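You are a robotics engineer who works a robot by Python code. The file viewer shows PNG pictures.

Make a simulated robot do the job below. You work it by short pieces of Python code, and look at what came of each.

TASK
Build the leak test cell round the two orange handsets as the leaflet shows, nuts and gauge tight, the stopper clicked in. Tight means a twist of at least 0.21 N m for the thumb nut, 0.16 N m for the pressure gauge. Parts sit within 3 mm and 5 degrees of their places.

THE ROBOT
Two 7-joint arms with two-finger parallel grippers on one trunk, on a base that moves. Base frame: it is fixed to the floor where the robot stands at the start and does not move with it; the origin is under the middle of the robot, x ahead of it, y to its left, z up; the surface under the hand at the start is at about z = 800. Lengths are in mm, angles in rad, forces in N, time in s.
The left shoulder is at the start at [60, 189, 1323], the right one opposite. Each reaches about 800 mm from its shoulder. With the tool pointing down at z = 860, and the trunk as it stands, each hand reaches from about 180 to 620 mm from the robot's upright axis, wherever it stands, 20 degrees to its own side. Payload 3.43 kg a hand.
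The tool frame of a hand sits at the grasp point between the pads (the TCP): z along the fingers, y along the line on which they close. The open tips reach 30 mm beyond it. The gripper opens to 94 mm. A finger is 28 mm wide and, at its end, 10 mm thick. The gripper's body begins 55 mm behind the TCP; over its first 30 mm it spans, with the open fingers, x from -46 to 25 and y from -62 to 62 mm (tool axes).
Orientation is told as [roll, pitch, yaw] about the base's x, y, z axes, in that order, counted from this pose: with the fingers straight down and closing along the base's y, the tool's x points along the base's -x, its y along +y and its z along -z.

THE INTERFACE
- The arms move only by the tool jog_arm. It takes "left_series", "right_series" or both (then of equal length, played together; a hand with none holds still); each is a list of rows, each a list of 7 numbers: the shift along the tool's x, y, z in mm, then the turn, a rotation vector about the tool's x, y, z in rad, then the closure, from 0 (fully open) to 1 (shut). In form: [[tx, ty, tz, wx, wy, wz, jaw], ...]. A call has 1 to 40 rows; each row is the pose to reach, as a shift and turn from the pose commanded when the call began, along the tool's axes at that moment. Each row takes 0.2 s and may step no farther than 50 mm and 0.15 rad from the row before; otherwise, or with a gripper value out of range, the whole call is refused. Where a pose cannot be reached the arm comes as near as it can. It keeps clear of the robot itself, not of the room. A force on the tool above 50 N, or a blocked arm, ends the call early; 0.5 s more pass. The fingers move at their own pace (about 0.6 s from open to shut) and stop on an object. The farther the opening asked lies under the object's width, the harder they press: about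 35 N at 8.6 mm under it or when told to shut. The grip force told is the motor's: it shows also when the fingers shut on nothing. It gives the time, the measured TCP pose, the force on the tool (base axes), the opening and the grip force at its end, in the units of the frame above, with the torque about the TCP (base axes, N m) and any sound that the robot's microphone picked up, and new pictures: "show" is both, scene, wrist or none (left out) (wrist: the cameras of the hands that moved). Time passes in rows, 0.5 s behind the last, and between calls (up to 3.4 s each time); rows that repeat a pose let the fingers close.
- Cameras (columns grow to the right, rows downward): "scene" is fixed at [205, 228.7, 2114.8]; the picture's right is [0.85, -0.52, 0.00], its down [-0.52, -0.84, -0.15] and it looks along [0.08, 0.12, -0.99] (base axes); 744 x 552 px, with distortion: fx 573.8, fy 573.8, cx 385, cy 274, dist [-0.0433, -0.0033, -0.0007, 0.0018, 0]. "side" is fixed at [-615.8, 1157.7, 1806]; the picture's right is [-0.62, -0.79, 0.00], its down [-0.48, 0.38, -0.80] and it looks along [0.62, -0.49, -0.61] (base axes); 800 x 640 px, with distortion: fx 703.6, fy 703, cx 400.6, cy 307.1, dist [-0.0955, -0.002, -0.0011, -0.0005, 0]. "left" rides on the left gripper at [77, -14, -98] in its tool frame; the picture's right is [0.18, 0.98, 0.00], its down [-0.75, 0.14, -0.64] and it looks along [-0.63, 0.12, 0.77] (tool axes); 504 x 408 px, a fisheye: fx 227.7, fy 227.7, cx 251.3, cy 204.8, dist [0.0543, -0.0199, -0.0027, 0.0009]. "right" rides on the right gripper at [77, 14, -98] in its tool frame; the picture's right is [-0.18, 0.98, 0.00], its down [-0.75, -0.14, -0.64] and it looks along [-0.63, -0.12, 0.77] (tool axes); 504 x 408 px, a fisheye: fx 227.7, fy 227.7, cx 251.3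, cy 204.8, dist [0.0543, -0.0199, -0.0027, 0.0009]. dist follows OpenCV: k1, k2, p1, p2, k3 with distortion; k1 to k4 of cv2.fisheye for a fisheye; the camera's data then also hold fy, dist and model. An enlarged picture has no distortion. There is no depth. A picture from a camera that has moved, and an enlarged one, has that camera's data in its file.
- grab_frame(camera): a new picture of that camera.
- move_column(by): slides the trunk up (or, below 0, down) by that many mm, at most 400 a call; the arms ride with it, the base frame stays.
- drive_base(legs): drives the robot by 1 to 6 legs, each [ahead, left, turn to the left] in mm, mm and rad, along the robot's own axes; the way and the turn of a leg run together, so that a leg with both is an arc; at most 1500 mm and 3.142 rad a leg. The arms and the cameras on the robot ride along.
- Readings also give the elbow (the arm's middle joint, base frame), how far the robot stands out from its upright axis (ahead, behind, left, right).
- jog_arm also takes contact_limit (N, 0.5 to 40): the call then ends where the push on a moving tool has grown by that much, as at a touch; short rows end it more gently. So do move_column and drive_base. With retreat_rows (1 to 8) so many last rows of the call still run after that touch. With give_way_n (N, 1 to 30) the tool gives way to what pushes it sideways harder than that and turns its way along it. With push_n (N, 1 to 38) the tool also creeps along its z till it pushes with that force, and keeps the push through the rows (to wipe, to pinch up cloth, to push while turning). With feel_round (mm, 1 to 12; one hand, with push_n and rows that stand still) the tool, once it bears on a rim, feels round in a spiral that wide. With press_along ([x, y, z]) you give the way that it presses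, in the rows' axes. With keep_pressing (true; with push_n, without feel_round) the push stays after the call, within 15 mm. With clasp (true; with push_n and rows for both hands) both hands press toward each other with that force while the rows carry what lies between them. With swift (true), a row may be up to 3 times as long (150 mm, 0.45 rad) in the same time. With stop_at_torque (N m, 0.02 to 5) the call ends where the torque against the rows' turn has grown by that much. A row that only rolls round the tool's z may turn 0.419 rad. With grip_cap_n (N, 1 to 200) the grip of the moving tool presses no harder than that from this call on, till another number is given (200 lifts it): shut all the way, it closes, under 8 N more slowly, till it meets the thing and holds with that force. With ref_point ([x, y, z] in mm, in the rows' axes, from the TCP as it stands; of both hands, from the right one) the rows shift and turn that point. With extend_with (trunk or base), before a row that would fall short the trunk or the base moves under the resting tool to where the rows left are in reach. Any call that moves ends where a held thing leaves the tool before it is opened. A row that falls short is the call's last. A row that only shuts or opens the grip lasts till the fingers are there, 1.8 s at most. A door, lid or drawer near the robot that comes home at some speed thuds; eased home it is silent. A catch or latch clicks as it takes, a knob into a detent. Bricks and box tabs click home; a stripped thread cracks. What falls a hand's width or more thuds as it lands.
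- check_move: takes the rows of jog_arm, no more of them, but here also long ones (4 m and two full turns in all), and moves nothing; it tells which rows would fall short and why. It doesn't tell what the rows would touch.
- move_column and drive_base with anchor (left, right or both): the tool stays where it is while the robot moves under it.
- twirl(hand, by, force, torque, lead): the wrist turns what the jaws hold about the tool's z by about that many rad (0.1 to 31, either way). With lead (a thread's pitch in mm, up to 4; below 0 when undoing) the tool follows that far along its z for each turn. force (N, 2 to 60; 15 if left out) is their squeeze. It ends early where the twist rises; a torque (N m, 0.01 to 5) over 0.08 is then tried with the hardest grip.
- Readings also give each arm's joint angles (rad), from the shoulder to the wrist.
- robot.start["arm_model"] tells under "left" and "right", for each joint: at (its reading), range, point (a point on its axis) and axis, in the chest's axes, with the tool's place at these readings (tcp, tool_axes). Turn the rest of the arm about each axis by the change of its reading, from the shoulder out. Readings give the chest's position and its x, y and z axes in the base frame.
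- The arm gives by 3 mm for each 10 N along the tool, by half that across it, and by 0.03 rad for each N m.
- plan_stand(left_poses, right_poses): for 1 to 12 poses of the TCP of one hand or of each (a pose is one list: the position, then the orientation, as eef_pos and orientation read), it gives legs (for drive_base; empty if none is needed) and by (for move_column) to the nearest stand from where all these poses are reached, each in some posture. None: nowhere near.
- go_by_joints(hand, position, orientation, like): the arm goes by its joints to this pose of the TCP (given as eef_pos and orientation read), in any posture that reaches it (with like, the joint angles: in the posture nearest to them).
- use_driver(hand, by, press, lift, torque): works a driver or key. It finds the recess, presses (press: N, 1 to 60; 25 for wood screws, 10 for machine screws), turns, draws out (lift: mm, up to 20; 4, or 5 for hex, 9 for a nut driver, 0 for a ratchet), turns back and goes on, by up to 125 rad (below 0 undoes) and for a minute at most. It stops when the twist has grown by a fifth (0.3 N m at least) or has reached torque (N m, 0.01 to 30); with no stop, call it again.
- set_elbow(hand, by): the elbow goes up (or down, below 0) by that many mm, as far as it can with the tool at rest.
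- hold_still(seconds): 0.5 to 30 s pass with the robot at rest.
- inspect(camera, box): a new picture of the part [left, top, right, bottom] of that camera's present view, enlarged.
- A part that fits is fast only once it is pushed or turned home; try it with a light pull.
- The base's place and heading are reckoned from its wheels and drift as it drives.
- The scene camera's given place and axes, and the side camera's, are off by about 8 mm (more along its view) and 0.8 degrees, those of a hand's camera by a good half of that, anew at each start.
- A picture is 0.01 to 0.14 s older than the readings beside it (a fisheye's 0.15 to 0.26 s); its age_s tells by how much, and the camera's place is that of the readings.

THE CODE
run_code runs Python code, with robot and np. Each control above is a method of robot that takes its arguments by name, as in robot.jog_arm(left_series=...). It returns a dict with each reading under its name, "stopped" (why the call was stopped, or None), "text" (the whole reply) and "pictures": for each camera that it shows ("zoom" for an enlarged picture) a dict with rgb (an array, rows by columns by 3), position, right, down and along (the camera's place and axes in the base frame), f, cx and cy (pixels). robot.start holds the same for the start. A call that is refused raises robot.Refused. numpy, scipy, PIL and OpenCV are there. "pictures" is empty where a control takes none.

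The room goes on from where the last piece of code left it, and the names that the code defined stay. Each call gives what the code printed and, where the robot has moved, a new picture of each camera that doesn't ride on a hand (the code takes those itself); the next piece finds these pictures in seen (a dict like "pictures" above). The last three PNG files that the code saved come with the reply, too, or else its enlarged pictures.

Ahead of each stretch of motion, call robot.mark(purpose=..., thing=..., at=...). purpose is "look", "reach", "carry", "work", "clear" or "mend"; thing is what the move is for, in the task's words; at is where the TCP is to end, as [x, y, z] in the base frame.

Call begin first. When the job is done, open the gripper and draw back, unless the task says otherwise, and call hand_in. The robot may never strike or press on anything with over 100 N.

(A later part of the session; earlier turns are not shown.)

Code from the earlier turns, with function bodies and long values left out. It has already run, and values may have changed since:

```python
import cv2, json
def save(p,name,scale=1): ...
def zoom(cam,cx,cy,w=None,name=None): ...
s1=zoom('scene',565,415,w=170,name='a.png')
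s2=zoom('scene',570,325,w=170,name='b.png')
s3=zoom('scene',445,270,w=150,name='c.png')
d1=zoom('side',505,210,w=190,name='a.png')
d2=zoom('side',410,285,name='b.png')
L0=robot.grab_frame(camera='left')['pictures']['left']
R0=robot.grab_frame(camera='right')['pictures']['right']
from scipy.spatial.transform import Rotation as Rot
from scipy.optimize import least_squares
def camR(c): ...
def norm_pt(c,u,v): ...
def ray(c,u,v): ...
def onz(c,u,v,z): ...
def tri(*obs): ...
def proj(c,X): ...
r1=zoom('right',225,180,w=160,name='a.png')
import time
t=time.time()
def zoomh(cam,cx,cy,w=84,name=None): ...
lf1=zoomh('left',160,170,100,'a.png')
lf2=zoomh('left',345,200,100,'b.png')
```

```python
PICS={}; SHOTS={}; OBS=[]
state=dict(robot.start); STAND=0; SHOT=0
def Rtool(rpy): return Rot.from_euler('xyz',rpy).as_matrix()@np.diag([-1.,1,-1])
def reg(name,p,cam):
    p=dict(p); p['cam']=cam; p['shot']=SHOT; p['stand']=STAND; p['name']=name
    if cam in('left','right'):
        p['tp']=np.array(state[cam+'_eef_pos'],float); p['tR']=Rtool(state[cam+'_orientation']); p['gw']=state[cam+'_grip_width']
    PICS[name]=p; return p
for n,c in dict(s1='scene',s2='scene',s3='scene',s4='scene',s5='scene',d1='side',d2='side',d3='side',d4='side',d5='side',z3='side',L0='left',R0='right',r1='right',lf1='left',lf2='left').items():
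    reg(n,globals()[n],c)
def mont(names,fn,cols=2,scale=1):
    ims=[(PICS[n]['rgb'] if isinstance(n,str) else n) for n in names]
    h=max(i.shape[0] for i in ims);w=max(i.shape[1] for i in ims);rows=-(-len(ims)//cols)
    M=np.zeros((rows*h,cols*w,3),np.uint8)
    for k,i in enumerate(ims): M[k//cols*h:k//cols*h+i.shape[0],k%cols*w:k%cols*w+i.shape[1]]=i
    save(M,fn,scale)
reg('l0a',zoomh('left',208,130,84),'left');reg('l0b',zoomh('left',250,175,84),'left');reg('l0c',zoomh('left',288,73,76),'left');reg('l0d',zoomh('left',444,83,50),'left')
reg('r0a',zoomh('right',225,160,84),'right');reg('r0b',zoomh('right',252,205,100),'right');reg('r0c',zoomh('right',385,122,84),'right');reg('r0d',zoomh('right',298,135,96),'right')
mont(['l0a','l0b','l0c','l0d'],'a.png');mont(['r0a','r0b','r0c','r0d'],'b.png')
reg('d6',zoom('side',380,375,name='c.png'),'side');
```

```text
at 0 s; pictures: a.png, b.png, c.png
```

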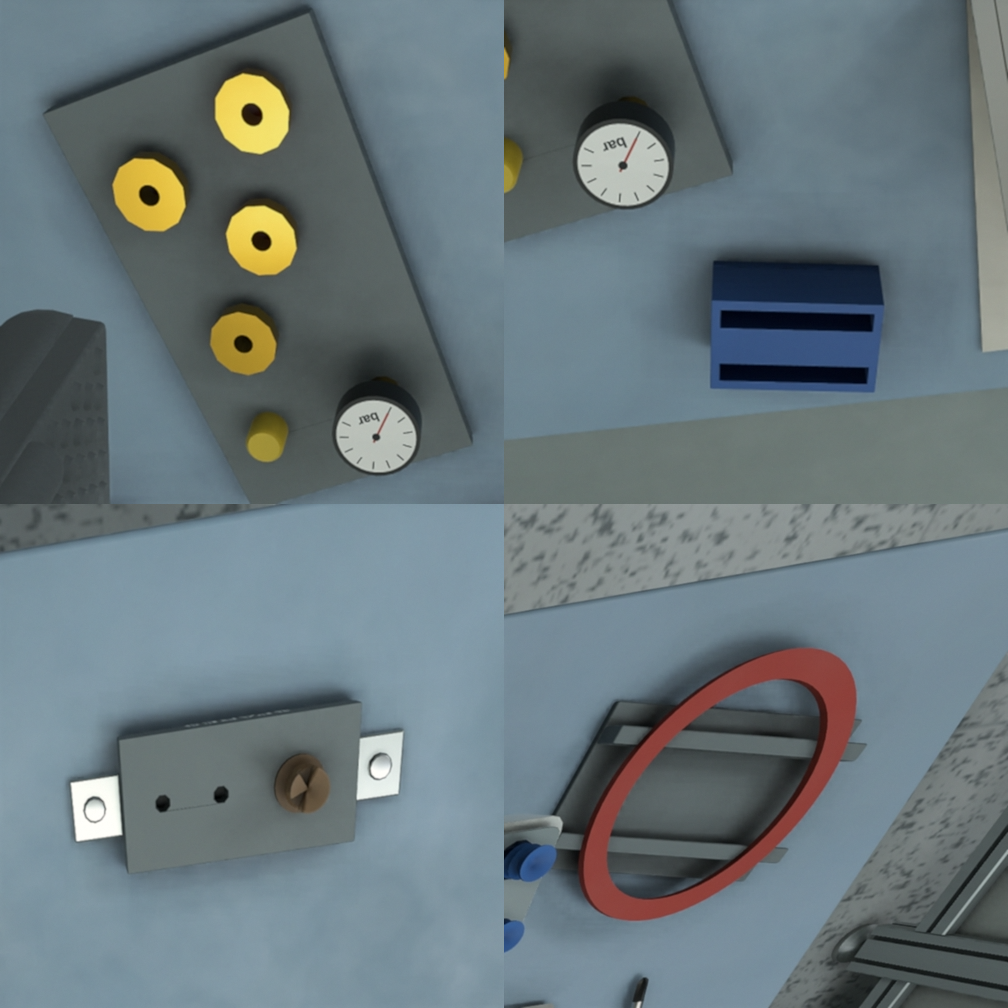

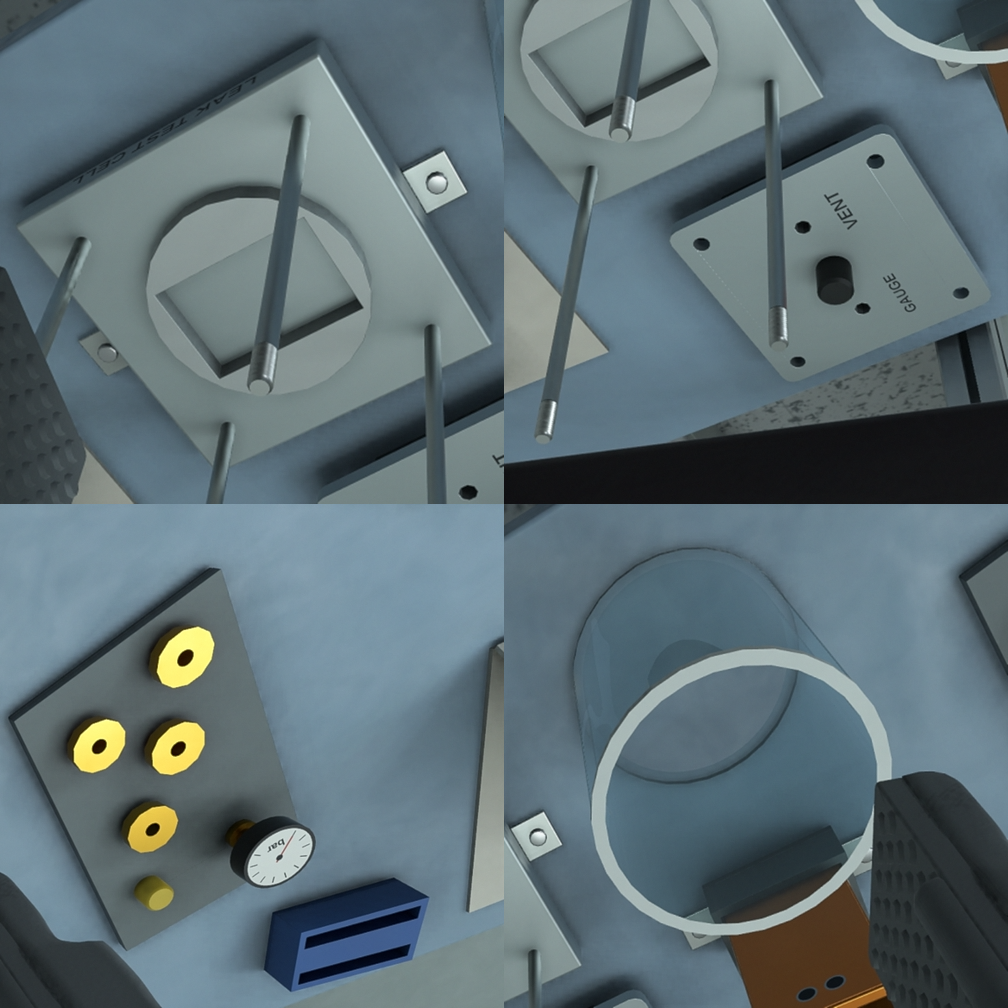

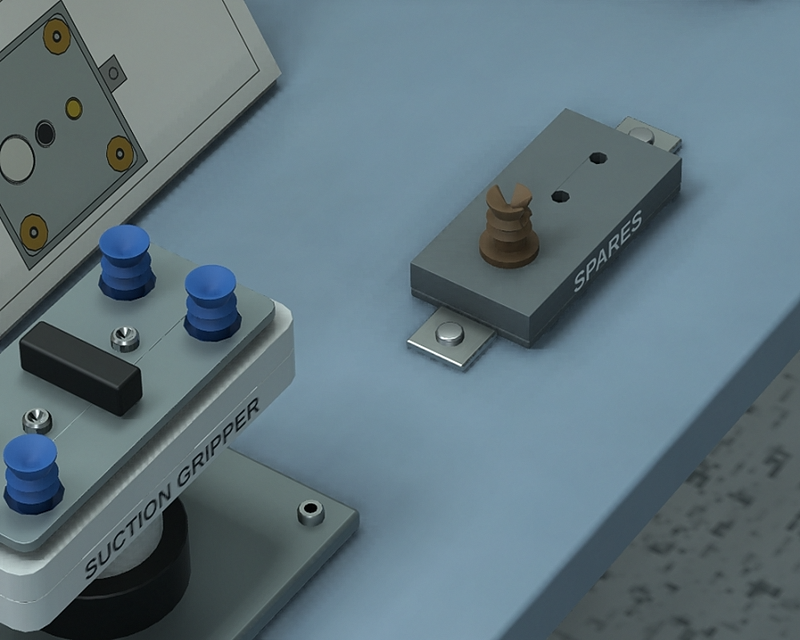

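```python
from scipy.ndimage import map_coordinates, gaussian_filter
CORR={c:np.zeros(6) for c in('scene','side','left','right')}; DRIFT={0:np.zeros(6)}; SHC={}; PTS={}; TPTS={}
STC={0:np.zeros(3)}
def stand_T(s,D=None):
    d=(DRIFT if D is None else D).get(s,np.zeros(6)); R=Rot.from_rotvec(d[3:]*1e-3).as_matrix(); c=STC.get(s,np.zeros(3))+[400,0,900]
    return R, c-R@c+d[:3]          # world = R@reading + t
def C(p,CO=None,D=None,S=None):
    if isinstance(p,str): p=PICS[p]
    k=(CORR if CO is None else CO)[p['cam']]
    if 'R0' not in p: p['R0']=camR(p)
    R=p['R0']; pos=np.array(p['position'],float)+R@k[:3]; R=R@Rot.from_rotvec(k[3:]*1e-3).as_matrix()
    q=dict(p)
    if p['cam'] in('left','right'):
        s=(SHC if S is None else S).get((p['cam'],p['shot']))
        if s is not None:
            Rs=Rot.from_rotvec(s[3:]*1e-3).as_matrix(); pos=p['tp']+Rs@(pos-p['tp'])+s[:3]; R=Rs@R
        Rd,td=stand_T(p['stand'],D); pos=Rd@pos+td; R=Rd@R
    q.update(position=pos,right=R[:,0],down=R[:,1],along=R[:,2],R=R); return q
def add(pic,w=1.0,off=(0,0),sc=1,**pts):
    for n,uv in pts.items():
        OBS[:]=[o for o in OBS if not(o[0]==pic and o[1]==n)]
        u=(uv[0]-off[0]+.5)/sc-.5; v=(uv[1]-off[1]+.5)/sc-.5
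        OBS.append((pic,n,u,v,w))
TOBS=[]  # (pic, hand, toolpoint, u,v, sigma_mm, tp, tR)
def addt(pic,hand,X,uv,s=0.5,sc=1): TOBS.append((pic,hand,np.array(X,float),(uv[0]+.5)/sc-.5,(uv[1]+.5)/sc-.5,s,np.array(state[hand+'_eef_pos'],float),Rtool(state[hand+'_orientation'])))
SAMEZ=[['n1','n2','n3','n4'],['t1','t2','t3','t4'],['h1','h2','h3','h4'],['lh1','lh2','lh3','lh4','lg','lv'],['At','Bt','Ct','Dt'],['p1','p2','p3','p4']]
EXTRA=[]
SH_P,SH_R=0.25,0.8
def bundle(verbose=True,thr=2.5):
    names=sorted({o[1] for o in OBS if len({(PICS[q[0]]['cam'],PICS[q[0]]['shot'] if PICS[q[0]]['cam'] in('left','right') else 0) for q in OBS if q[1]==o[1]})>=2})
    ob=[o for o in OBS if o[1] in names]
    for n in names:
        if n not in PTS: PTS[n]=tri(*[(C(o[0]),o[2],o[3]) for o in ob if o[1]==n])[0]
    cams=list(CORR); pics=sorted({o[0] for o in ob}|{o[0] for o in TOBS})
    st=sorted({PICS[p]['stand'] for p in pics if PICS[p]['cam'] in('left','right')}-{0})
    sh=sorted({(PICS[p]['cam'],PICS[p]['shot']) for p in pics if PICS[p]['cam'] in('left','right')})
    x0=np.concatenate([CORR[c] for c in cams]+[DRIFT.get(s,np.zeros(6)) for s in st]+[SHC.get(s,np.zeros(6)) for s in sh]+[PTS[n] for n in names])
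    def unpack(x):
        i=0;CO={};D={0:np.zeros(6)};S={};P={}
        for c in cams: CO[c]=x[i:i+6];i+=6
        for s in st: D[s]=x[i:i+6];i+=6
        for s in sh: S[s]=x[i:i+6];i+=6
        for n in names: P[n]=x[i:i+3];i+=3
        return CO,D,S,P
    pi=np.array([pics.index(o[0]) for o in ob]); ni=np.array([names.index(o[1]) for o in ob])
    dn=np.array([norm_pt(PICS[o[0]],o[2],o[3]) for o in ob]); dn=dn[:,:2]/dn[:,2:]
    wf=np.array([PICS[o[0]]['f']*o[4] for o in ob])
    tn=[norm_pt(PICS[o[0]],o[3],o[4]) for o in TOBS]
    cache={}
    def cc(p,CO,D,S):
        q=PICS[p]; h=q['cam'] in('left','right')
        key=(q['cam'],q['shot'] if h else 0); val=CO[q['cam']].tobytes()+(D[q['stand']].tobytes()+S[key].tobytes() if h else b'')
        if key not in cache or cache[key][0]!=val:
            c=C(p,CO,D,S); cache[key]=(val,c['position'],c['R'])
        return cache[key][1:]
    def f(x):
        CO,D,S,P=unpack(x); cs=[cc(p,CO,D,S) for p in pics]
        pos=np.array([c[0] for c in cs])[pi]; R=np.array([c[1] for c in cs])[pi]; X=x[-3*len(names):].reshape(-1,3)[ni]
        Y=np.einsum('ni,nij->nj',X-pos,R); r=[((Y[:,:2]/Y[:,2:]-dn)*wf[:,None]).ravel()]
        for o,d in zip(TOBS,tn):
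            q=PICS[o[0]]; Xw=o[6]+o[7]@o[2]
            if q['cam']==o[1]:
                k=CO[q['cam']]; y=Rot.from_rotvec(k[3:]*1e-3).as_matrix().T@(MOUNT[o[1]][1].T@(o[2]-MOUNT[o[1]][0])-k[:3])
            else:
                Rd,td=stand_T(q['stand'],D); p_,R_=cs[pics.index(o[0])]; y=R_.T@(Rd@Xw+td-p_)
            r.append((y[:2]-d[:2]/d[2]*y[2])/o[5])
        for c in cams: r.append(CO[c]/(np.array([6,6,10,9,9,9]) if c in('scene','side') else np.array([3,3,5,5,5,5])))
        for s in st: r.append(D[s]/np.array([10,10,.5,1,1,15]))
        for s in sh: r.append(S[s]/np.array([SH_P]*3+[SH_R]*3))
        for g in SAMEZ:
            z=np.array([P[n][2] for n in g if n in P])
            if len(z)>1: r.append((z-z.mean())/0.15)
        for e in EXTRA: r.append(np.atleast_1d(e(P,D)))
        return np.concatenate(r)
    s=least_squares(f,x0,loss='soft_l1',f_scale=2.0,x_scale=1.0,diff_step=None,max_nfev=40)
    CO,D,S,P=unpack(s.x); CORR.update(CO);DRIFT.update(D);SHC.update(S);PTS.update(P)
    sd=np.sqrt(np.diag(np.linalg.inv(s.jac.T@s.jac))); sC,sD,sS,sP=unpack(sd)
    res=s.fun[:2*len(ob)].reshape(-1,2)
    print('rms px',np.sqrt((res**2).mean()).round(2),'tool res',s.fun[2*len(ob):2*len(ob)+2*len(TOBS)])
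    for o,r in zip(ob,res):
        if np.hypot(*r)>thr: print('  out',o[:2],r)
    for c in cams: print(c,CO[c],'+-',sC[c])
    for s_ in st: print('stand',s_,D[s_],'+-',sD[s_])
    if verbose:
        for s_ in sh: print(s_,S[s_])
        for n in names: print(n,P[n],'+-',sP[n])
MOUNT={}
for h,p in(('left',PICS['L0']),('right',PICS['R0'])):
    MOUNT[h]=(p['tR'].T@(p['position']-p['tp']),p['tR'].T@camR(p)); print(np.round(MOUNT[h][0],2),np.array2string(MOUNT[h][1].T,precision=4))
add('s3',n1=(403.5,286),n2=(309,331),n3=(345.5,430.5),n4=(224.5,401),g=(370,132.5),st=(478,206),t1=(135,414),t2=(359,541),t3=(564,170),t4=(341,46))
add('d2',n1=(387.5,300),n2=(454.5,361.5),n3=(563,329.5),n4=(550.5,415.5),g=(226.5,276),st=(287,249),t1=(579,514),t2=(682,342),t3=(226,231),t4=(103,391))
add('l0a',n4=(252,114),n3=(149,195),n2=(261.5,240.5),n1=(243,343.5),g=(376,437),t2=(45,113),t1=(310,13),t4=(471,443),st=(265,446))
add('r0c',n4=(185,153.5),n3=(99,242.5),n2=(178,245),n1=(152.5,325.5),g=(279.5,353.5),t2=(9,214),t1=(219,65),t3=(126,445),h4=(298,427),h1=(429,394),h2=(418,450),h3=(293,488))
add('s4',h1=(259,233),h2=(356,151),h3=(489,299),h4=(393,380))
add('l0b',h4=(207,301),h1=(379,304),h2=(371,391),h3=(207,388),g=(119,165))
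add('s2',lh1=(494,180),lh2=(677,316),lh3=(550,496),lh4=(366,356),lg=(564,278),lv=(480,395))
add('d1',lh1=(36,327),lh2=(119.5,255),lh3=(270,298),lv=(204,327),At=(329,112),Bt=(415,43),Ct=(504,161),Dt=(585,88))
add('r0b',lh4=(371.5,161.5),lh1=(456.5,293),lh2=(293,361.5),lh3=(197.5,244.5),lv=(299,227),lg=(358.5,308),Ct=(116.5,134.5),At=(275,345),Bt=(39,438.5))
add('s1',At=(489,124),Bt=(702,297),Ct=(329,332),Dt=(543,511),p1=(344,180),p2=(467,281),p3=(405,360),p4=(283,258))
add('r0a',Ct=(260,386),p1=(363,307),p2=(219,377),p3=(155,294))
add('l0c',sp1=(162.5,299),sp2=(221,290)); add('d6',sp1=(598,158),sp2=(560.5,196.5))
addt('d5','left',(-14,-47.1,30),(420,493),1.5);addt('d5','left',(14,-47.1,30),(476,523),1.5);addt('d5','left',(14,47.1,30),(242,611),1.5)
addt('lf1','left',(14,-47.1,30),(718,285),1,2);addt('lf1','left',(-14,-47.1,30),(726,612),1,2);addt('lf2','left',(14,47.1,30),(318,217),1,2);addt('lf2','left',(-14,47.1,30),(180,505),1,2)
bundle()
```

```text
[ 78.11 -12.22 -98.69] [[ 0.1827  0.9832 -0.0015]
 [-0.7546  0.1393 -0.6412]
 [-0.6302  0.1183  0.7673]]
[ 77.3   15.1  -98.42] [[-0.1849  0.9828 -0.    ]
 [-0.7539 -0.1418 -0.6415]
 [-0.6305 -0.1186  0.7671]]
rms px 0.77 tool res [-0.54 -0.11 -0.01  0.18  0.63  0.06  0.02 -0.14  0.13  0.76 -0.43 -0.51 -0.65  0.16]
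  out ('r0c', 't2') [3.68 2.04]
  out ('r0c', 'h4') [4.1  1.55]
  out ('r0c', 'h2') [-3.68  4.09]
scene [-0.47  1.93  9.51 -8.46 16.18  3.97] +- [3.91 3.26 5.09 2.74 3.24 2.79]
side [-1.29 -1.54  8.96 -7.25  2.78 -0.45] +- [3.54 3.13 7.81 2.21 2.53 2.4 ]
left [-3.68  0.15  9.02  7.54  5.03 -1.57] +- [0.78 0.77 1.2  3.09 3.55 2.87]
right [-4.68  2.89  2.86 -1.5   0.42  4.06] +- [2.52 1.6  1.73 2.36 2.78 2.67]
('left', 0) [-0.02  0.03 -0.01  0.09  0.19  0.11]
('right', 0) [ 0.01 -0.03  0.01  0.09 -0.03 -0.05]
At [ 525.63  -30.89 1016.27] +- [2.66 2.91 2.34]
Bt [ 562.38 -141.46 1016.28] +- [2.98 3.57 2.34]
Ct [ 415.33  -66.95 1016.23] +- [2.17 3.04 2.34]
Dt [ 451.91 -177.97 1016.25] +- [2.52 3.72 2.34]
g [464.48 359.21 855.44] +- [2.17 1.39 2.89]
h1 [523.44 481.94 834.06] +- [2.54 1.64 3.19]
h2 [571.82 490.55 834.1 ] +- [2.83 1.72 3.19]
h3 [584.39 413.98 834.09] +- [2.87 1.6  3.19]
h4 [535.68 406.   834.04] +- [2.59 1.53 3.19]
lg [692.35  -2.7  824.47] +- [3.71 3.02 3.49]
lh1 [690.65  58.48 824.48] +- [3.65 2.7  3.49]
lh2 [731.23 -50.13 824.47] +- [3.98 3.32 3.49]
lh3 [622.31 -90.36 824.49] +- [3.37 3.43 3.49]
lh4 [581.97  18.58 824.48] +- [3.04 2.79 3.49]
lv [620.87 -29.   824.49] +- [3.3  3.08 3.49]
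n1 [444.92 293.85 825.97] +- [2.13 1.55 3.03]
n2 [396.71 299.18 825.96] +- [1.9  1.49 3.03]
n3 [386.41 251.92 825.97] +- [1.87 1.63 3.03]
n4 [346.71 292.44 825.97] +- [1.7  1.48 3.03]
p1 [501.54 -59.16 827.95] +- [2.83 3.18 3.95]
p2 [ 526.24 -134.55  827.94] +- [3.04 3.68 3.95]
p3 [ 477.21 -150.18  827.94] +- [2.78 3.75 3.95]
sp1 [260.98 427.64 814.64] +- [1.54 1.34 3.08]
sp2 [253.04 451.35 814.82] +- [1.55 1.37 3.07]
st [493.46 306.97 829.59] +- [2.38 1.58 3.09]
t1 [309.75 310.   809.46] +- [1.6  1.45 3.14]
t2 [366.64 205.56 809.48] +- [1.84 1.85 3.14]
t3 [541.77 301.49 809.49] +- [2.64 1.65 3.15]
t4 [484.37 405.89 809.44] +- [2.37 1.49 3.14]
at 0 s; pictures: none, as the robot has not moved
```

```python
def projv(c,X):
    X=np.atleast_2d(np.array(X,float))
    if 'dist' in c: return proj(c,X)
    Y=(X-c['position'])@camR(c); return Y[:,:2]/Y[:,2:]*c['f']+[c['cx'],c['cy']]
def onzv(c,uv,z):
    uv=np.atleast_2d(np.array(uv,float)); d=np.c_[(uv-[c['cx'],c['cy']])/c['f'],np.ones(len(uv))]@camR(c).T
    return c['position']+d*((z-c['position'][2])/d[:,2])[:,None]
def edges(c,uv,nrm,search,chan=None,pol=0,minstr=4):
    im=c['rgb'].astype(float); ts=np.arange(-search,search+.01,0.25)
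    P=uv[:,None,:]+ts[None,:,None]*nrm[:,None,:]
    ok=(P[...,0].min(1)>1)&(P[...,0].max(1)<im.shape[1]-2)&(P[...,1].min(1)>1)&(P[...,1].max(1)<im.shape[0]-2)
    pr=np.stack([map_coordinates(gaussian_filter(im[...,k],0.8),[P[...,1],P[...,0]],order=1,mode='nearest') for k in range(3)],-1)
    g=gaussian_filter(np.gradient(pr,0.25,axis=1),(0,2,0))
    if chan is not None: s=g@np.array(chan,float); s=s*pol if pol else np.abs(s)
    elif pol: s=g.mean(-1)*pol
    else: s=np.linalg.norm(g,axis=-1)
    i=s.argmax(1); ok&=(s.max(1)>minstr)&(i>0)&(i<len(ts)-1)
    return P[np.arange(len(uv)),i],ok
def fitc(pic,X,r,search=6,chan=None,pol=0,arc=(0,360),N=120,minstr=4,it=3,draw=None):
    c=C(pic) if isinstance(pic,str) else pic; X=np.array(X,float).copy(); a=np.radians(np.linspace(arc[0],arc[1],N,endpoint=False)); u=np.c_[np.cos(a),np.sin(a),0*a]; t=np.c_[-np.sin(a),np.cos(a),0*a]
    for k in range(it):
        uv=projv(c,X+r*u); tg=projv(c,X+r*u+.01*t)-uv; n=np.c_[tg[:,1],-tg[:,0]]; n/=np.linalg.norm(n,axis=1)[:,None]
        n*=np.sign(((projv(c,X+(r+.01)*u)-uv)*n).sum(1))[:,None]
        e,ok=edges(c,uv,n,search if k==0 else max(2.5,search/2**k),chan,pol,minstr); W=onzv(c,e[ok],X[2])[:,:2]
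        mmpx=np.linalg.norm(X-c['position'])/c['f']
        s=least_squares(lambda p:np.linalg.norm(W-p[:2],axis=1)-p[2],[X[0],X[1],r],loss='cauchy',f_scale=mmpx*.7); X[:2]=s.x[:2]; r=s.x[2]
    if draw is not None:
        for p in e[ok]: cv2.circle(draw,(int(round(p[0])),int(round(p[1]))),1,(0,255,0),-1)
    return dict(X=X,r=r,n=int(ok.sum()),mad=float(np.median(np.abs(s.fun))),uv=projv(c,X)[0])
def pr(n,d): print(n,d['X'],'D=%.2f n=%d mad=%.2f'%(2*d['r'],d['n'],d['mad']))
for z in (818,):
  for p,uv in (('s5',(361,272)),('d3',(390,318)),('l0d',(210,280))):
    X=onz(C(p),*uv,z); d=fitc(p,X,61,14,chan=(1,-1,0),pol=-1); pr(p,d); add(p,ring=d['uv']); d=fitc(p,d['X'],49,8,chan=(1,-1,0),pol=1); pr(p,d)
print(tri(*[(C(o[0]),o[2],o[3]) for o in OBS if o[1]=='ring']))
cc_=(PTS['p1']+PTS['p3'])/2
pr('boss',fitc('s1',cc_,48,5,minstr=1));pr('boss',fitc('r0a',cc_,48,5,minstr=1))
reg('s6',zoom('scene',510,350,name='a.png'),'scene')
reg('d7',zoom('side',480,235,name='b.png'),'side')
X=tri((C('d1'),361,335),(C('r0d'),238,290))[0];print(X)
for p in('s6','d1','r0d'):
    d=fitc(p,X,58,14,pol=-1);pr(p,d); add(p,tube=d['uv']);d=fitc(p,d['X'],53,6,pol=1);pr(p,d)
print(tri(*[(C(o[0]),o[2],o[3]) for o in OBS if o[1]=='tube']))
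# ring stand
for n,a,b in [('rs1',(182,211),(272,589)),('rs2',(340,92),(108,427)),('rs3',(409,485),(678,279)),('rail',(193,181),(243,540)),('rail2',(292,105),(139,433)),('rail3',(442,454),(637,217))]:
    print(n,*tri((C('s5'),*a),(C('d3'),*b)))
SC=reg('SC0',robot.start['pictures']['scene'],'scene');SD=reg('SD0',robot.start['pictures']['side'],'side')
print('table edge',onz(C('SC0'),139,135,800),onz(C('SC0'),360,325,800),onz(C('SC0'),620,548,800),onz(C('SC0'),259,8,800),onz(C('SC0'),740,398,800))
print('leaflet',tri((C('SC0'),268,2),(C('SD0'),140,319)),tri((C('SC0'),434,128),(C('SD0'),298,213)),onz(C('SC0'),249,113,800))
print('leaflet2',onz(C('SC0'),615,452,800),onz(C('SC0'),663,386,800),tri((C('SC0'),721,410),(C('SD0'),491,111)))
```

```text
s5 [125.75 864.02 818.  ] D=127.79 n=119 mad=0.10
s5 [125.69 864.09 818.  ] D=103.37 n=117 mad=0.08
d3 [125.83 865.45 818.  ] D=130.49 n=96 mad=0.22
d3 [125.62 865.52 818.  ] D=100.90 n=84 mad=0.17
l0d [126.4  864.01 818.  ] D=127.78 n=113 mad=0.10
l0d [126.26 864.12 818.  ] D=103.02 n=118 mad=0.10
(array([126.12, 864.9 , 817.06]), [0.6, 0.5, 0.1])
boss [ 488.65 -104.44  827.94] D=93.07 n=14 mad=0.23
boss [ 488.81 -103.8   827.94] D=92.81 n=13 mad=0.31
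[383.86  74.02 962.75]
s6 [387.13  72.08 962.75] D=114.60 n=95 mad=0.08
s6 [387.14  72.03 962.75] D=103.64 n=102 mad=0.08
d1 [388.76  70.44 962.75] D=114.58 n=116 mad=0.07
d1 [388.76  70.44 962.75] D=103.57 n=120 mad=0.01
r0d [387.12  72.32 962.75] D=114.60 n=111 mad=0.09
r0d [387.09  72.29 962.75] D=103.62 n=117 mad=0.08
(array([386.84,  72.24, 964.07]), [0.1, 0.2, 0.3])
rs1 [ 76.76 932.72 800.7 ] [0.8, 0.8]
rs2 [155.55 944.04 799.76] [0.6, 0.6]
rs3 [ 97.65 784.98 799.9 ] [0.2, 0.2]
rail [ 87.61 934.45 813.16] [0.5, 0.5]
rail2 [136.99 941.12 814.49] [0.5, 0.5]
rail3 [116.56 785.48 810.52] [1.2, 1.2]
table edge [ -6.51 966.46 800.  ] [207.34 302.71 800.  ] [ 434.96 -417.63  800.  ] [ 402.19 1101.65  800.  ] [ 856.53 -299.12  800.  ]
leaflet (array([ 384.31,  927.9 , 1063.72]), [0.7, 0.7]) (array([ 520.51,  531.01, 1065.05]), [1.7, 1.7]) [245.27 874.54 800.  ]
leaflet2 [ 542.14 -240.09  800.  ] [ 719.04 -179.38  800.  ] (array([ 687.58, -194.63, 1052.27]), [0.8, 0.8])
at 0 s; pictures: a.png, b.png
```

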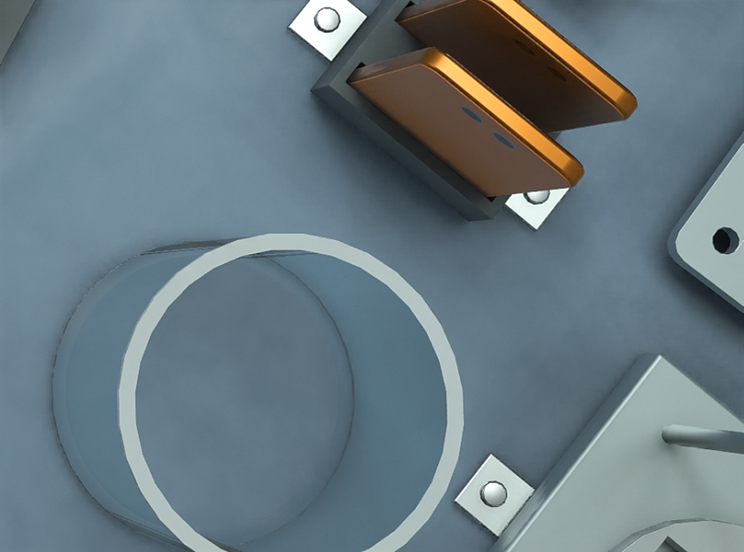

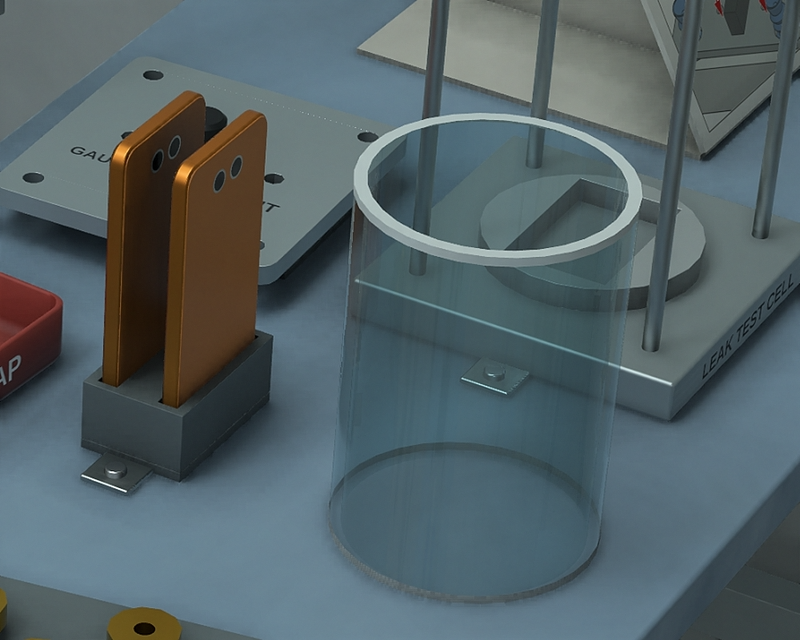

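```python
pr('boss',fitc('s1',cc_,50.5,5,minstr=1));pr('boss',fitc('r0a',cc_,50.5,5,minstr=1))
from scipy.spatial.transform import Slerp
CMD={}
def Rz(deg): return Rtool([0,0,np.radians(deg)])
def upd(r,quiet=False,hand='left'):
    global SHOT
    for k,v in r.items():
        if k not in('pictures',): state[k]=v
    SHOT+=1
    if not quiet:
        h=hand
        print('t=%.1f'%r['clock'],'stopped:',r['stopped'],'| pos',r[h+'_eef_pos'],'rpy(deg)',np.degrees(r[h+'_orientation']),'F',r[h+'_wrist_force'],'T',r[h+'_ft_torque'],'w',r[h+'_grip_width'],'gf',r[h+'_grasp_force'],'q',r[h+'_joint angles'],'chest',r['chest position'])
        ex={k:v for k,v in r.items() if k not in robot.start}
        if ex: print('   ',ex)
    return r
def resync(h): CMD[h]=[np.array(state[h+'_eef_pos'],float),Rtool(state[h+'_orientation']),CMD[h][2] if h in CMD else 0.]
resync('left');resync('right')
def J(w): return float(np.clip(1-w/94.2,0,1))
def path(h,wps,v=42,w=0.13,acc=14,blend=40,vend=None):
    """wps: list of (pos,R or None,jaw or None); smooth, eased rows as absolute poses"""
    P=[CMD[h][0]];R=[CMD[h][1]];Jw=[CMD[h][2]]
    for wp in wps:
        wp=list(wp)+[None]*(3-len(wp)); P.append(np.array(wp[0],float) if wp[0] is not None else P[-1]);R.append(wp[1] if wp[1] is not None else R[-1]);Jw.append(wp[2] if wp[2] is not None else Jw[-1])
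    rv=[np.zeros(3)]
    for a,b in zip(R[:-1],R[1:]): rv.append(Rot.from_matrix(b@R[0].T).as_rotvec())
    k=v/w; Q=np.c_[np.array(P),np.array(rv)*k,np.array(Jw)*30]
    def dist(d): d=np.atleast_2d(d); return np.max(np.c_[np.linalg.norm(d[:,:3],axis=1),np.linalg.norm(d[:,3:6],axis=1),np.abs(d[:,6])],1)
    bl=blend if isinstance(blend,(list,tuple)) else [blend]*len(Q)
    pts=[Q[0]]
    for i in range(1,len(Q)-1):
        la,lb=dist(Q[i]-Q[i-1])[0],dist(Q[i+1]-Q[i])[0]; b=bl[i-1]
        A=Q[i]+(Q[i-1]-Q[i])*min(.5 if i>1 else .95,b/max(la,1e-6));B=Q[i]+(Q[i+1]-Q[i])*min(.5 if i<len(Q)-2 else .95,b/max(lb,1e-6))
        for t in np.linspace(0,1,15): pts.append((1-t)**2*A+2*t*(1-t)*Q[i]+t*t*B)
    pts.append(Q[-1]); pts=np.array(pts); s=np.r_[0,np.cumsum(dist(np.diff(pts,axis=0)))]; L=s[-1]
    n=1
    while True:
        i=np.arange(n); st=np.minimum(np.minimum((i+.7)*acc,(n-i-.5)*acc*.8),v)
        if st.sum()>=L: break
        n+=1
    ss=np.cumsum(st*L/st.sum()); q=np.stack([np.interp(ss,s,pts[:,j]) for j in range(7)],1)
    return [(x[:3],Rot.from_rotvec(x[3:6]/k).as_matrix()@R[0],float(np.clip(x[6]/30,0,1))) for x in q]
def torows(h,poses):
    p0,R0_,_=CMD[h]
    return [[float(a) for a in np.r_[R0_.T@(p-p0),Rot.from_matrix(R0_.T@R).as_rotvec(),j]] for p,R,j in poses]
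def play(h,poses,check=False,**kw):
    rows=torows(h,poses)
    if check: print(len(rows),'rows:',robot.check_move(**{h+'_series':rows})['text']); return
    r=robot.jog_arm(**{h+'_series':rows},**kw); upd(r,hand=h); CMD[h]=[np.array(poses[-1][0]),poses[-1][1],poses[-1][2]]
    if r['stopped']: resync(h)
    else: print('   read-cmd',np.array(r[h+'_eef_pos'])-CMD[h][0],'mrad',Rot.from_matrix(Rtool(r[h+'_orientation'])@CMD[h][1].T).as_rotvec()*1e3)
    return r
def go(h,wps,check=False,hold=0,opts={},**kw):
    ps=path(h,wps,**kw); ps+= [ps[-1]]*hold
    return play(h,ps,check,**opts)
def campose(cam):
    p=robot.grab_frame(camera=cam)['pictures'][cam]; return reg('%s_raw%d'%(cam,SHOT),p,cam)
robot.mark(purpose='reach',thing='red sealing ring',at=[126,864,839])
r=robot.drive_base(legs=[[0,215,0]]); upd(r); STAND=1; STC[1]=np.array([0,215,0.]); DRIFT[1]=np.zeros(6); resync('left');resync('right')
print(r['text'])
for h in('left','right'):
    p=campose(h); print(p['tR'].T@(p['position']-p['tp']),Rot.from_matrix((p['tR'].T@camR(p))@MOUNT[h][1].T).as_rotvec()*1e3)
    save(p,h+'.png',2)
```

```text
boss [ 489.35 -104.93  827.94] D=101.71 n=116 mad=0.13
boss [ 489.66 -104.73  827.94] D=102.00 n=115 mad=0.14
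t=2.2 stopped: None | pos [280.8, 599.3, 1234.3] rpy(deg) [-0.23  0.11 -0.23] F [0.0, 0.4, 0.6] T [-0.05, 0.01, 0.0] w 94.2 gf 0.1 q [0.719, 0.021, 0.307, 2.093, 0.0, 0.721, -0.719] chest [0.8, 217.5, 1323.1]
clock: 2.2
left_eef_pos: [280.8, 599.3, 1234.3]
left_orientation: [-0.004, 0.002, -0.004]
left_wrist_force: [0.0, 0.4, 0.6]
left_ft_torque: [-0.05, 0.01, 0.0]
left_grip_width: 94.2
left_grasp_force: 0.1
left_joint angles: [0.719, 0.021, 0.307, 2.093, 0.0, 0.721, -0.719]
left_elbow: [126.8, 460.5, 1621.2]
right_eef_pos: [285.8, 224.6, 1238.6]
right_orientation: [-0.002, 0.004, -0.004]
right_wrist_force: [0.2, 0.7, -0.7]
right_ft_torque: [0.02, 0.0, 0.01]
right_grip_width: 94.3
right_grasp_force: 0.0
right_joint angles: [-0.714, 0.044, 0.283, 2.075, -0.002, 0.738, 0.714]
right_elbow: [126.3, 87.0, 1622.4]
trunk travel left (down, up): [-895.0, 95.0]
robot x, y, heading: [-0.4, 216.7, -0.009]
stands out: [341.0, 230.0, 446.0, 278.0]
chest position: [0.8, 217.5, 1323.1]
chest axes: [[1.0, -0.0044, -0.0007], [0.0044, 1.0, -0.0024], [0.0007, 0.0024, 1.0]]
[ 76.64 -14.3  -97.69] [ 2.55 -2.82  0.79]
[ 78.65  13.79 -99.01] [ 3.73 -2.23 -0.66]
at 2 s; pictures: scene, side, left.png, right.png
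```

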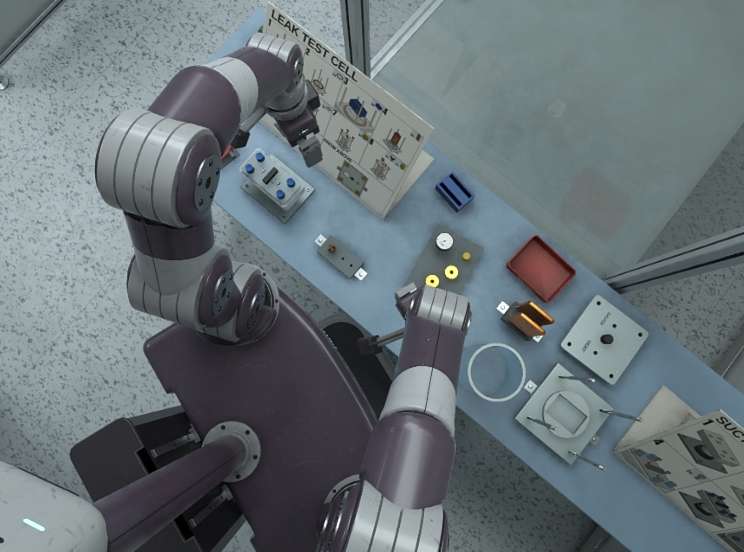

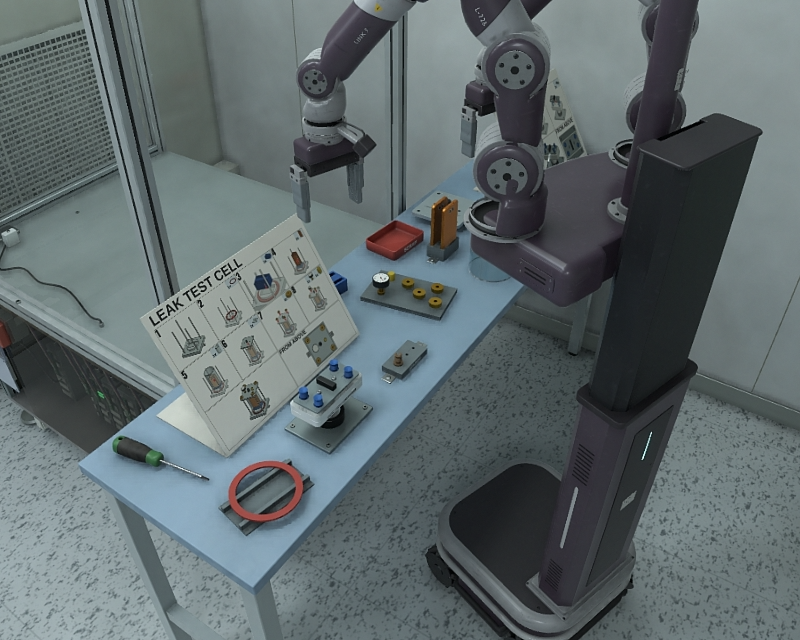

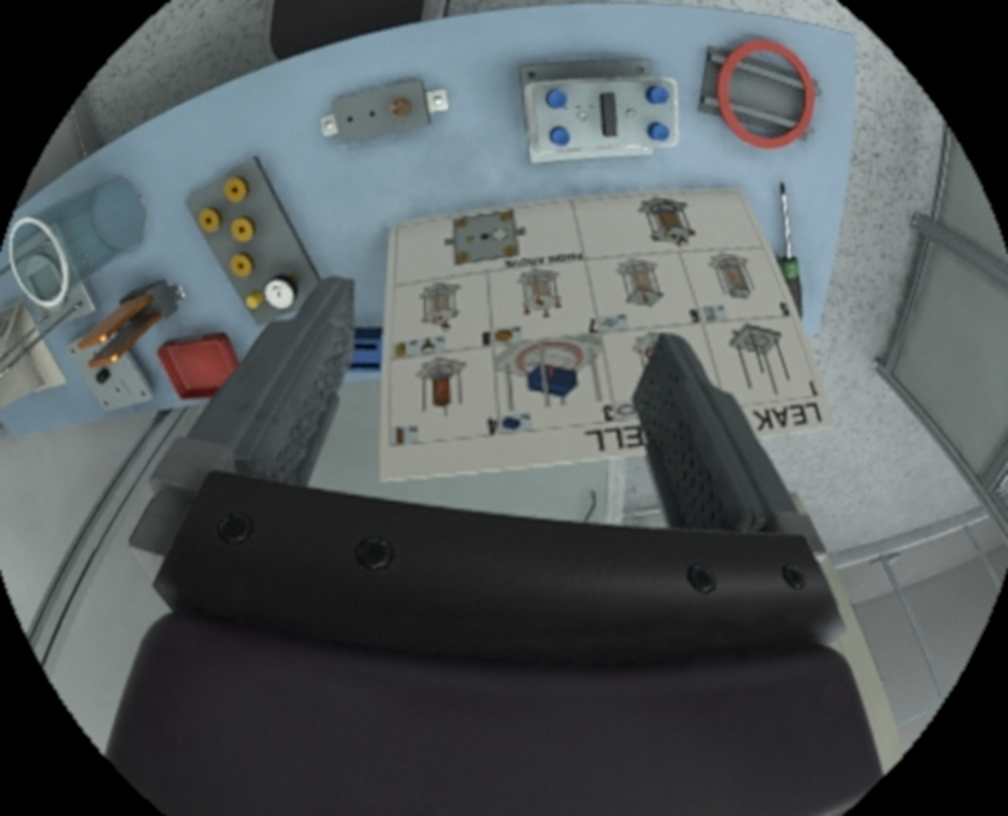

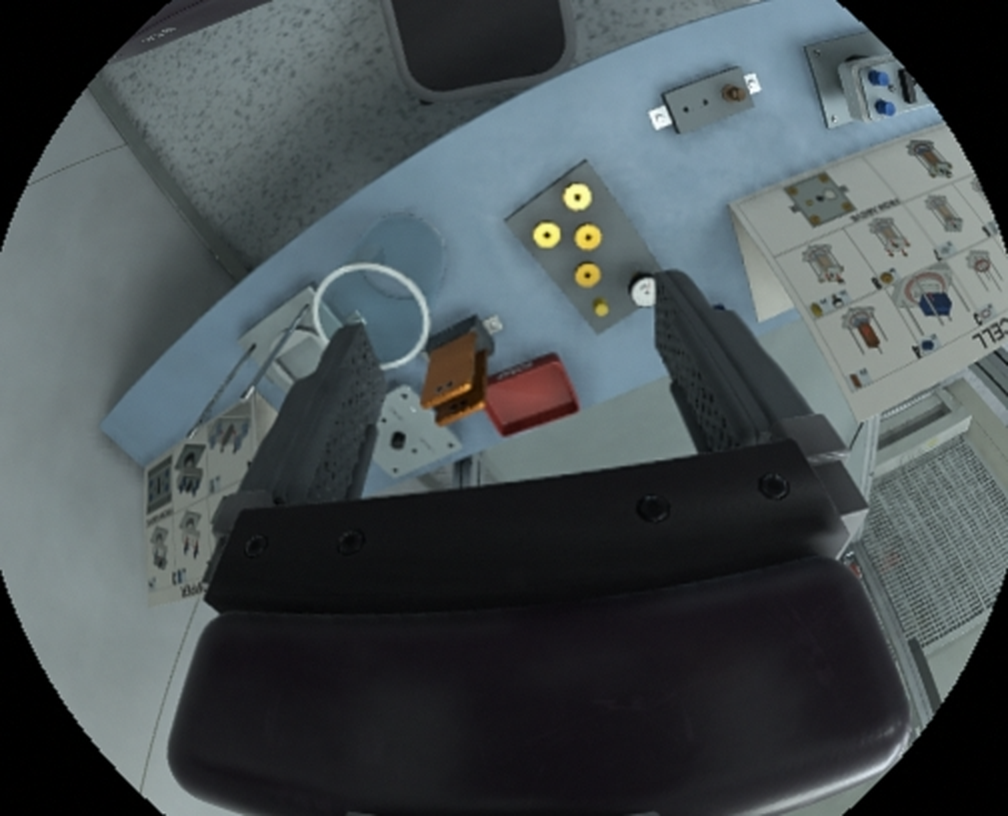

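```python
SH_P,SH_R=0.7,2.0
def nomR(r,d,a):
    M=np.array([r,d,a],float).T;U,_,Vt=np.linalg.svd(M);return U@Vt
Rl=nomR([.184,.983,0],[-.7545,.141,-.641],[-.630,.118,.7675])
MOUNT['left']=(np.array([77,-14.4,-98.]),Rl); MOUNT['right']=(np.array([77,14.4,-98.]),nomR([-.184,.983,0],[-.7545,-.141,-.641],[-.630,-.118,.7675]))
add('s1',boss=fitc('s1',cc_,50.5,5,minstr=1)['uv']);add('r0a',boss=fitc('r0a',cc_,50.5,5,minstr=1)['uv'])
OBS[:]=[o for o in OBS if not(o[0]=='r0c' and o[1] in('t2','h4','h2'))]
bundle(False)
CIRC={**{n:(3.9,1,None) for n in('n1','n2','n3','n4')},'g':(17.3,-1,None),**{n:(4.7,1,None) for n in('lh1','lh2','lh3','lh4','lg','lv')},'sp1':(3,1,None),'sp2':(3,1,None),'boss':(50.9,0,None),'tube':(57.2,-1,None),'ring':(63.8,-1,(1,-1,0))}
cnt=[0]
def look(cam,X,size,name=None,raw=None):
    """enlarged picture round world point(s) X, size mm wide at least"""
    raw=raw or PICS.get('%s_raw%d'%(cam,SHOT)) or campose(cam); c=C(raw); X=np.atleast_2d(X)
    d=np.array([[1,0,0],[-1,0,0],[0,1,0],[0,-1,0],[.7,.7,0],[-.7,.7,0],[.7,-.7,0],[-.7,-.7,0]])*size/2
    uv=proj(c,(X[:,None]+d[None]).reshape(-1,3)); lo,hi=uv.min(0),uv.max(0); m=(lo+hi)/2; H,W=raw['rgb'].shape[:2]
    if cam in('left','right'): w=h=max((hi-lo).max(),70)
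    else: w=max((hi-lo)[0],(hi-lo)[1]*W/H,W/6); h=w*H/W
    box=[int(max(0,m[0]-w/2)),int(max(0,m[1]-h/2)),int(min(W,m[0]+w/2)),int(min(H,m[1]+h/2))]
    cnt[0]+=1; name=name or '%s%d_%d'%(cam[:2],SHOT,cnt[0])
    reg(name,robot.inspect(camera=cam,box=box)['pictures']['zoom'],cam); return name
def crop(im,uv,hw,out=200):
    M=np.array([[out/(2*hw),0,out/2-uv[0]*out/(2*hw)],[0,out/(2*hw),out/2-uv[1]*out/(2*hw)]]); return cv2.warpAffine(im,M,(out,out),flags=cv2.INTER_CUBIC),M
def findc(pic,n,rng=5,X=None,spec=None):
    c=C(pic); r,pol,chan=spec or CIRC[n]; X=np.array(PTS[n] if X is None else X,float)
    a=np.linspace(0,2*np.pi,48,endpoint=False);u=np.c_[np.cos(a),np.sin(a),0*a]
    im=gaussian_filter(c['rgb'].astype(float)@np.array(chan if chan else [1/3]*3),1.0)
    mm=np.linalg.norm(X-c['position'])/c['f']; e=max(.5,2*mm); A=projv(c,X+(r+e)*u);B=projv(c,X+(r-e)*u)
    g=np.arange(-rng/mm,rng/mm+.1,max(1,e/mm/2)); S=np.stack(np.meshgrid(g,g),-1).reshape(-1,1,2)
    sm=lambda P:map_coordinates(im,[P[...,1],P[...,0]],order=1,mode='nearest')
    d=sm(A+S)-sm(B+S); d=d*pol if pol else np.abs(d); k=np.sign(d)*np.sqrt(np.abs(d)); s=S[k.mean(1).argmax(),0]
    X2=onzv(c,projv(c,X)[0]+s,X[2])[0]
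    return fitc(pic,X2,r,max(3,.8/mm),chan,pol,minstr=1)
TH=[]
def thumb(pic,d,label):
    c=C(pic);a=np.linspace(0,2*np.pi,24,endpoint=False);uv=projv(c,d['X']+d['r']*np.c_[np.cos(a),np.sin(a),0*a])
    t,M=crop(c['rgb'],d['uv'],np.abs(uv-d['uv']).max()*1.3+6)
    for p in np.r_[uv,[d['uv']]]@M[:,:2].T+M[:,2]: cv2.circle(t,(int(round(p[0])),int(round(p[1]))),1,(0,255,0),-1)
    cv2.putText(t,label,(2,12),0,.42,(255,0,255),1); TH.append(t)
def observe(cam,groups,rng=5):
    out=[]
    for g in groups:
        pic=look(cam,[PTS[n] for n in g],2*max(CIRC[n][0] for n in g)+2*rng+6); out.append(pic)
        for n in g:
            try:
                d=findc(pic,n,rng); ok=abs(d['r']-CIRC[n][0])<.5+.01*d['r']
                print(pic,n,d['X']-PTS[n],'D %.2f n %d mad %.2f'%(2*d['r'],d['n'],d['mad']),'' if ok else 'SKIP')
                if ok: add(pic,**{n:d['uv']})
                thumb(pic,d,pic+' '+n)
            except Exception as e: print(pic,n,'fail',e)
    return out
def showth(fn='th.png',cols=6):
    if TH: mont(TH,fn,min(cols,len(TH)))
    TH.clear()
observe('left',[['n1','n2','n3','n4','g'],['sp1','sp2'],['ring']],7)
observe('right',[['n1','n2','n3','n4'],['sp1','sp2'],['tube'],['lh1','lh2','lh4','lg','lv']],7)
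observe('scene',[['sp1','sp2'],['boss'],['lh1','lh2','lh3','lh4','lg','lv'],['n1','n2','n3','n4','g']],3)
showth()
mont([zoomh('left',220,190,60)['rgb'][::-1,::-1],zoomh('left',243,118,60)['rgb'][::-1,::-1],zoomh('left',334,110,50)['rgb'][::-1,::-1],zoomh('left',320,140,50)['rgb'][::-1,::-1]],'a.png')
```

```text
rms px 0.38 tool res [-0.25 -0.26  0.28  0.02  0.93 -0.01  0.45 -0.02  0.54  0.73 -0.52 -0.45 -0.71  0.08]
scene [ 0.43  2.52  9.78 -6.48 13.14  4.87] +- [2.98 3.12 4.82 2.69 2.8  2.76]
side [-0.87 -2.04  8.43 -7.76  1.87  0.82] +- [3.59 3.08 7.32 2.15 2.55 2.4 ]
left [-1.62 -0.    7.3   6.11  6.08 -0.03] +- [0.75 0.74 1.19 3.3  3.41 2.92]
right [-2.94  2.09  1.61 -0.25  2.78  3.86] +- [2.25 1.54 1.82 2.64 3.05 2.99]
le1_1 n1 [ 1.09 -2.31  0.  ] D 8.22 n 120 mad 0.00 
le1_1 n2 [ 0.93 -1.89  0.  ] D 8.28 n 120 mad 0.00 
le1_1 n3 [ 0.82 -1.99  0.  ] D 8.30 n 120 mad 0.00 
le1_1 n4 [ 0.86 -1.49  0.  ] D 8.32 n 120 mad 0.00 
le1_1 g [ 1.   -1.67  0.  ] D 36.25 n 120 mad 0.01 SKIP
le1_2 sp1 [ 1.26 -0.63  0.  ] D 6.14 n 120 mad 0.00 
le1_2 sp2 [ 1.49 -0.51  0.  ] D 6.11 n 120 mad 0.00 
le1_3 ring [ 4.18 -2.18  0.  ] D 127.02 n 120 mad 0.09 
ri1_4 n1 [-2.08 -1.85  0.  ] D 8.40 n 120 mad 0.00 
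ri1_4 n2 [-1.97 -1.77  0.  ] D 8.41 n 120 mad 0.00 
ri1_4 n3 [-1.9  -1.58  0.  ] D 8.43 n 120 mad 0.00 
ri1_4 n4 [-1.79 -1.66  0.  ] D 8.46 n 120 mad 0.00 
ri1_5 sp1 [-1.49 -2.17  0.  ] D 6.16 n 120 mad 0.00 
ri1_5 sp2 [-1.34 -2.36  0.  ] D 6.14 n 120 mad 0.00 
ri1_6 tube [-1.66 -1.28  0.  ] D 114.49 n 95 mad 0.07 
ri1_7 lh1 [-1.28 -2.74  0.  ] D 9.77 n 120 mad 0.01 
ri1_7 lh2 [-0.95 -3.54  0.  ] D 9.76 n 120 mad 0.01 
ri1_7 lh4 [-1.51 -2.99  0.  ] D 9.86 n 120 mad 0.09 
ri1_7 lg [-1.25 -3.13  0.  ] D 9.24 n 120 mad 0.10 
ri1_7 lv [-1.26 -3.22  0.  ] D 9.24 n 120 mad 0.11 
sc1_8 sp1 [-0.09 -0.06  0.  ] D 6.30 n 120 mad 0.09 
sc1_8 sp2 [ 0.06 -0.08  0.  ] D 6.24 n 120 mad 0.00 
sc1_9 boss [-0.05 -0.03 -0.  ] D 101.14 n 118 mad 0.10 
sc1_10 lh1 [-0.06  0.06  0.  ] D 9.94 n 120 mad 0.09 
sc1_10 lh2 [-0.14 -0.2  -0.  ] D 9.92 n 120 mad 0.09 
sc1_10 lh3 [-0.03 -0.32  0.  ] D 9.90 n 120 mad 0.00 
sc1_10 lh4 [-0.07 -0.42 -0.  ] D 9.93 n 120 mad 0.09 
sc1_10 lg [-0.23 -0.15  0.  ] D 9.42 n 120 mad 0.09 
sc1_10 lv [-0.06 -0.29  0.  ] D 9.47 n 120 mad 0.09 
sc1_11 n1 [-0.18  0.09  0.  ] D 8.47 n 120 mad 0.00 
sc1_11 n2 [-0.15  0.07  0.  ] D 8.43 n 120 mad 0.00 
sc1_11 n3 [-2.17 -2.37  0.  ] D 7.97 n 17 mad 0.26 
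sc1_11 n4 [-0.36  0.59  0.  ] D 7.11 n 66 mad 0.09 
sc1_11 g [-0.19  0.18  0.  ] D 35.94 n 120 mad 0.00
at 2 s; pictures: th.png, a.png
```

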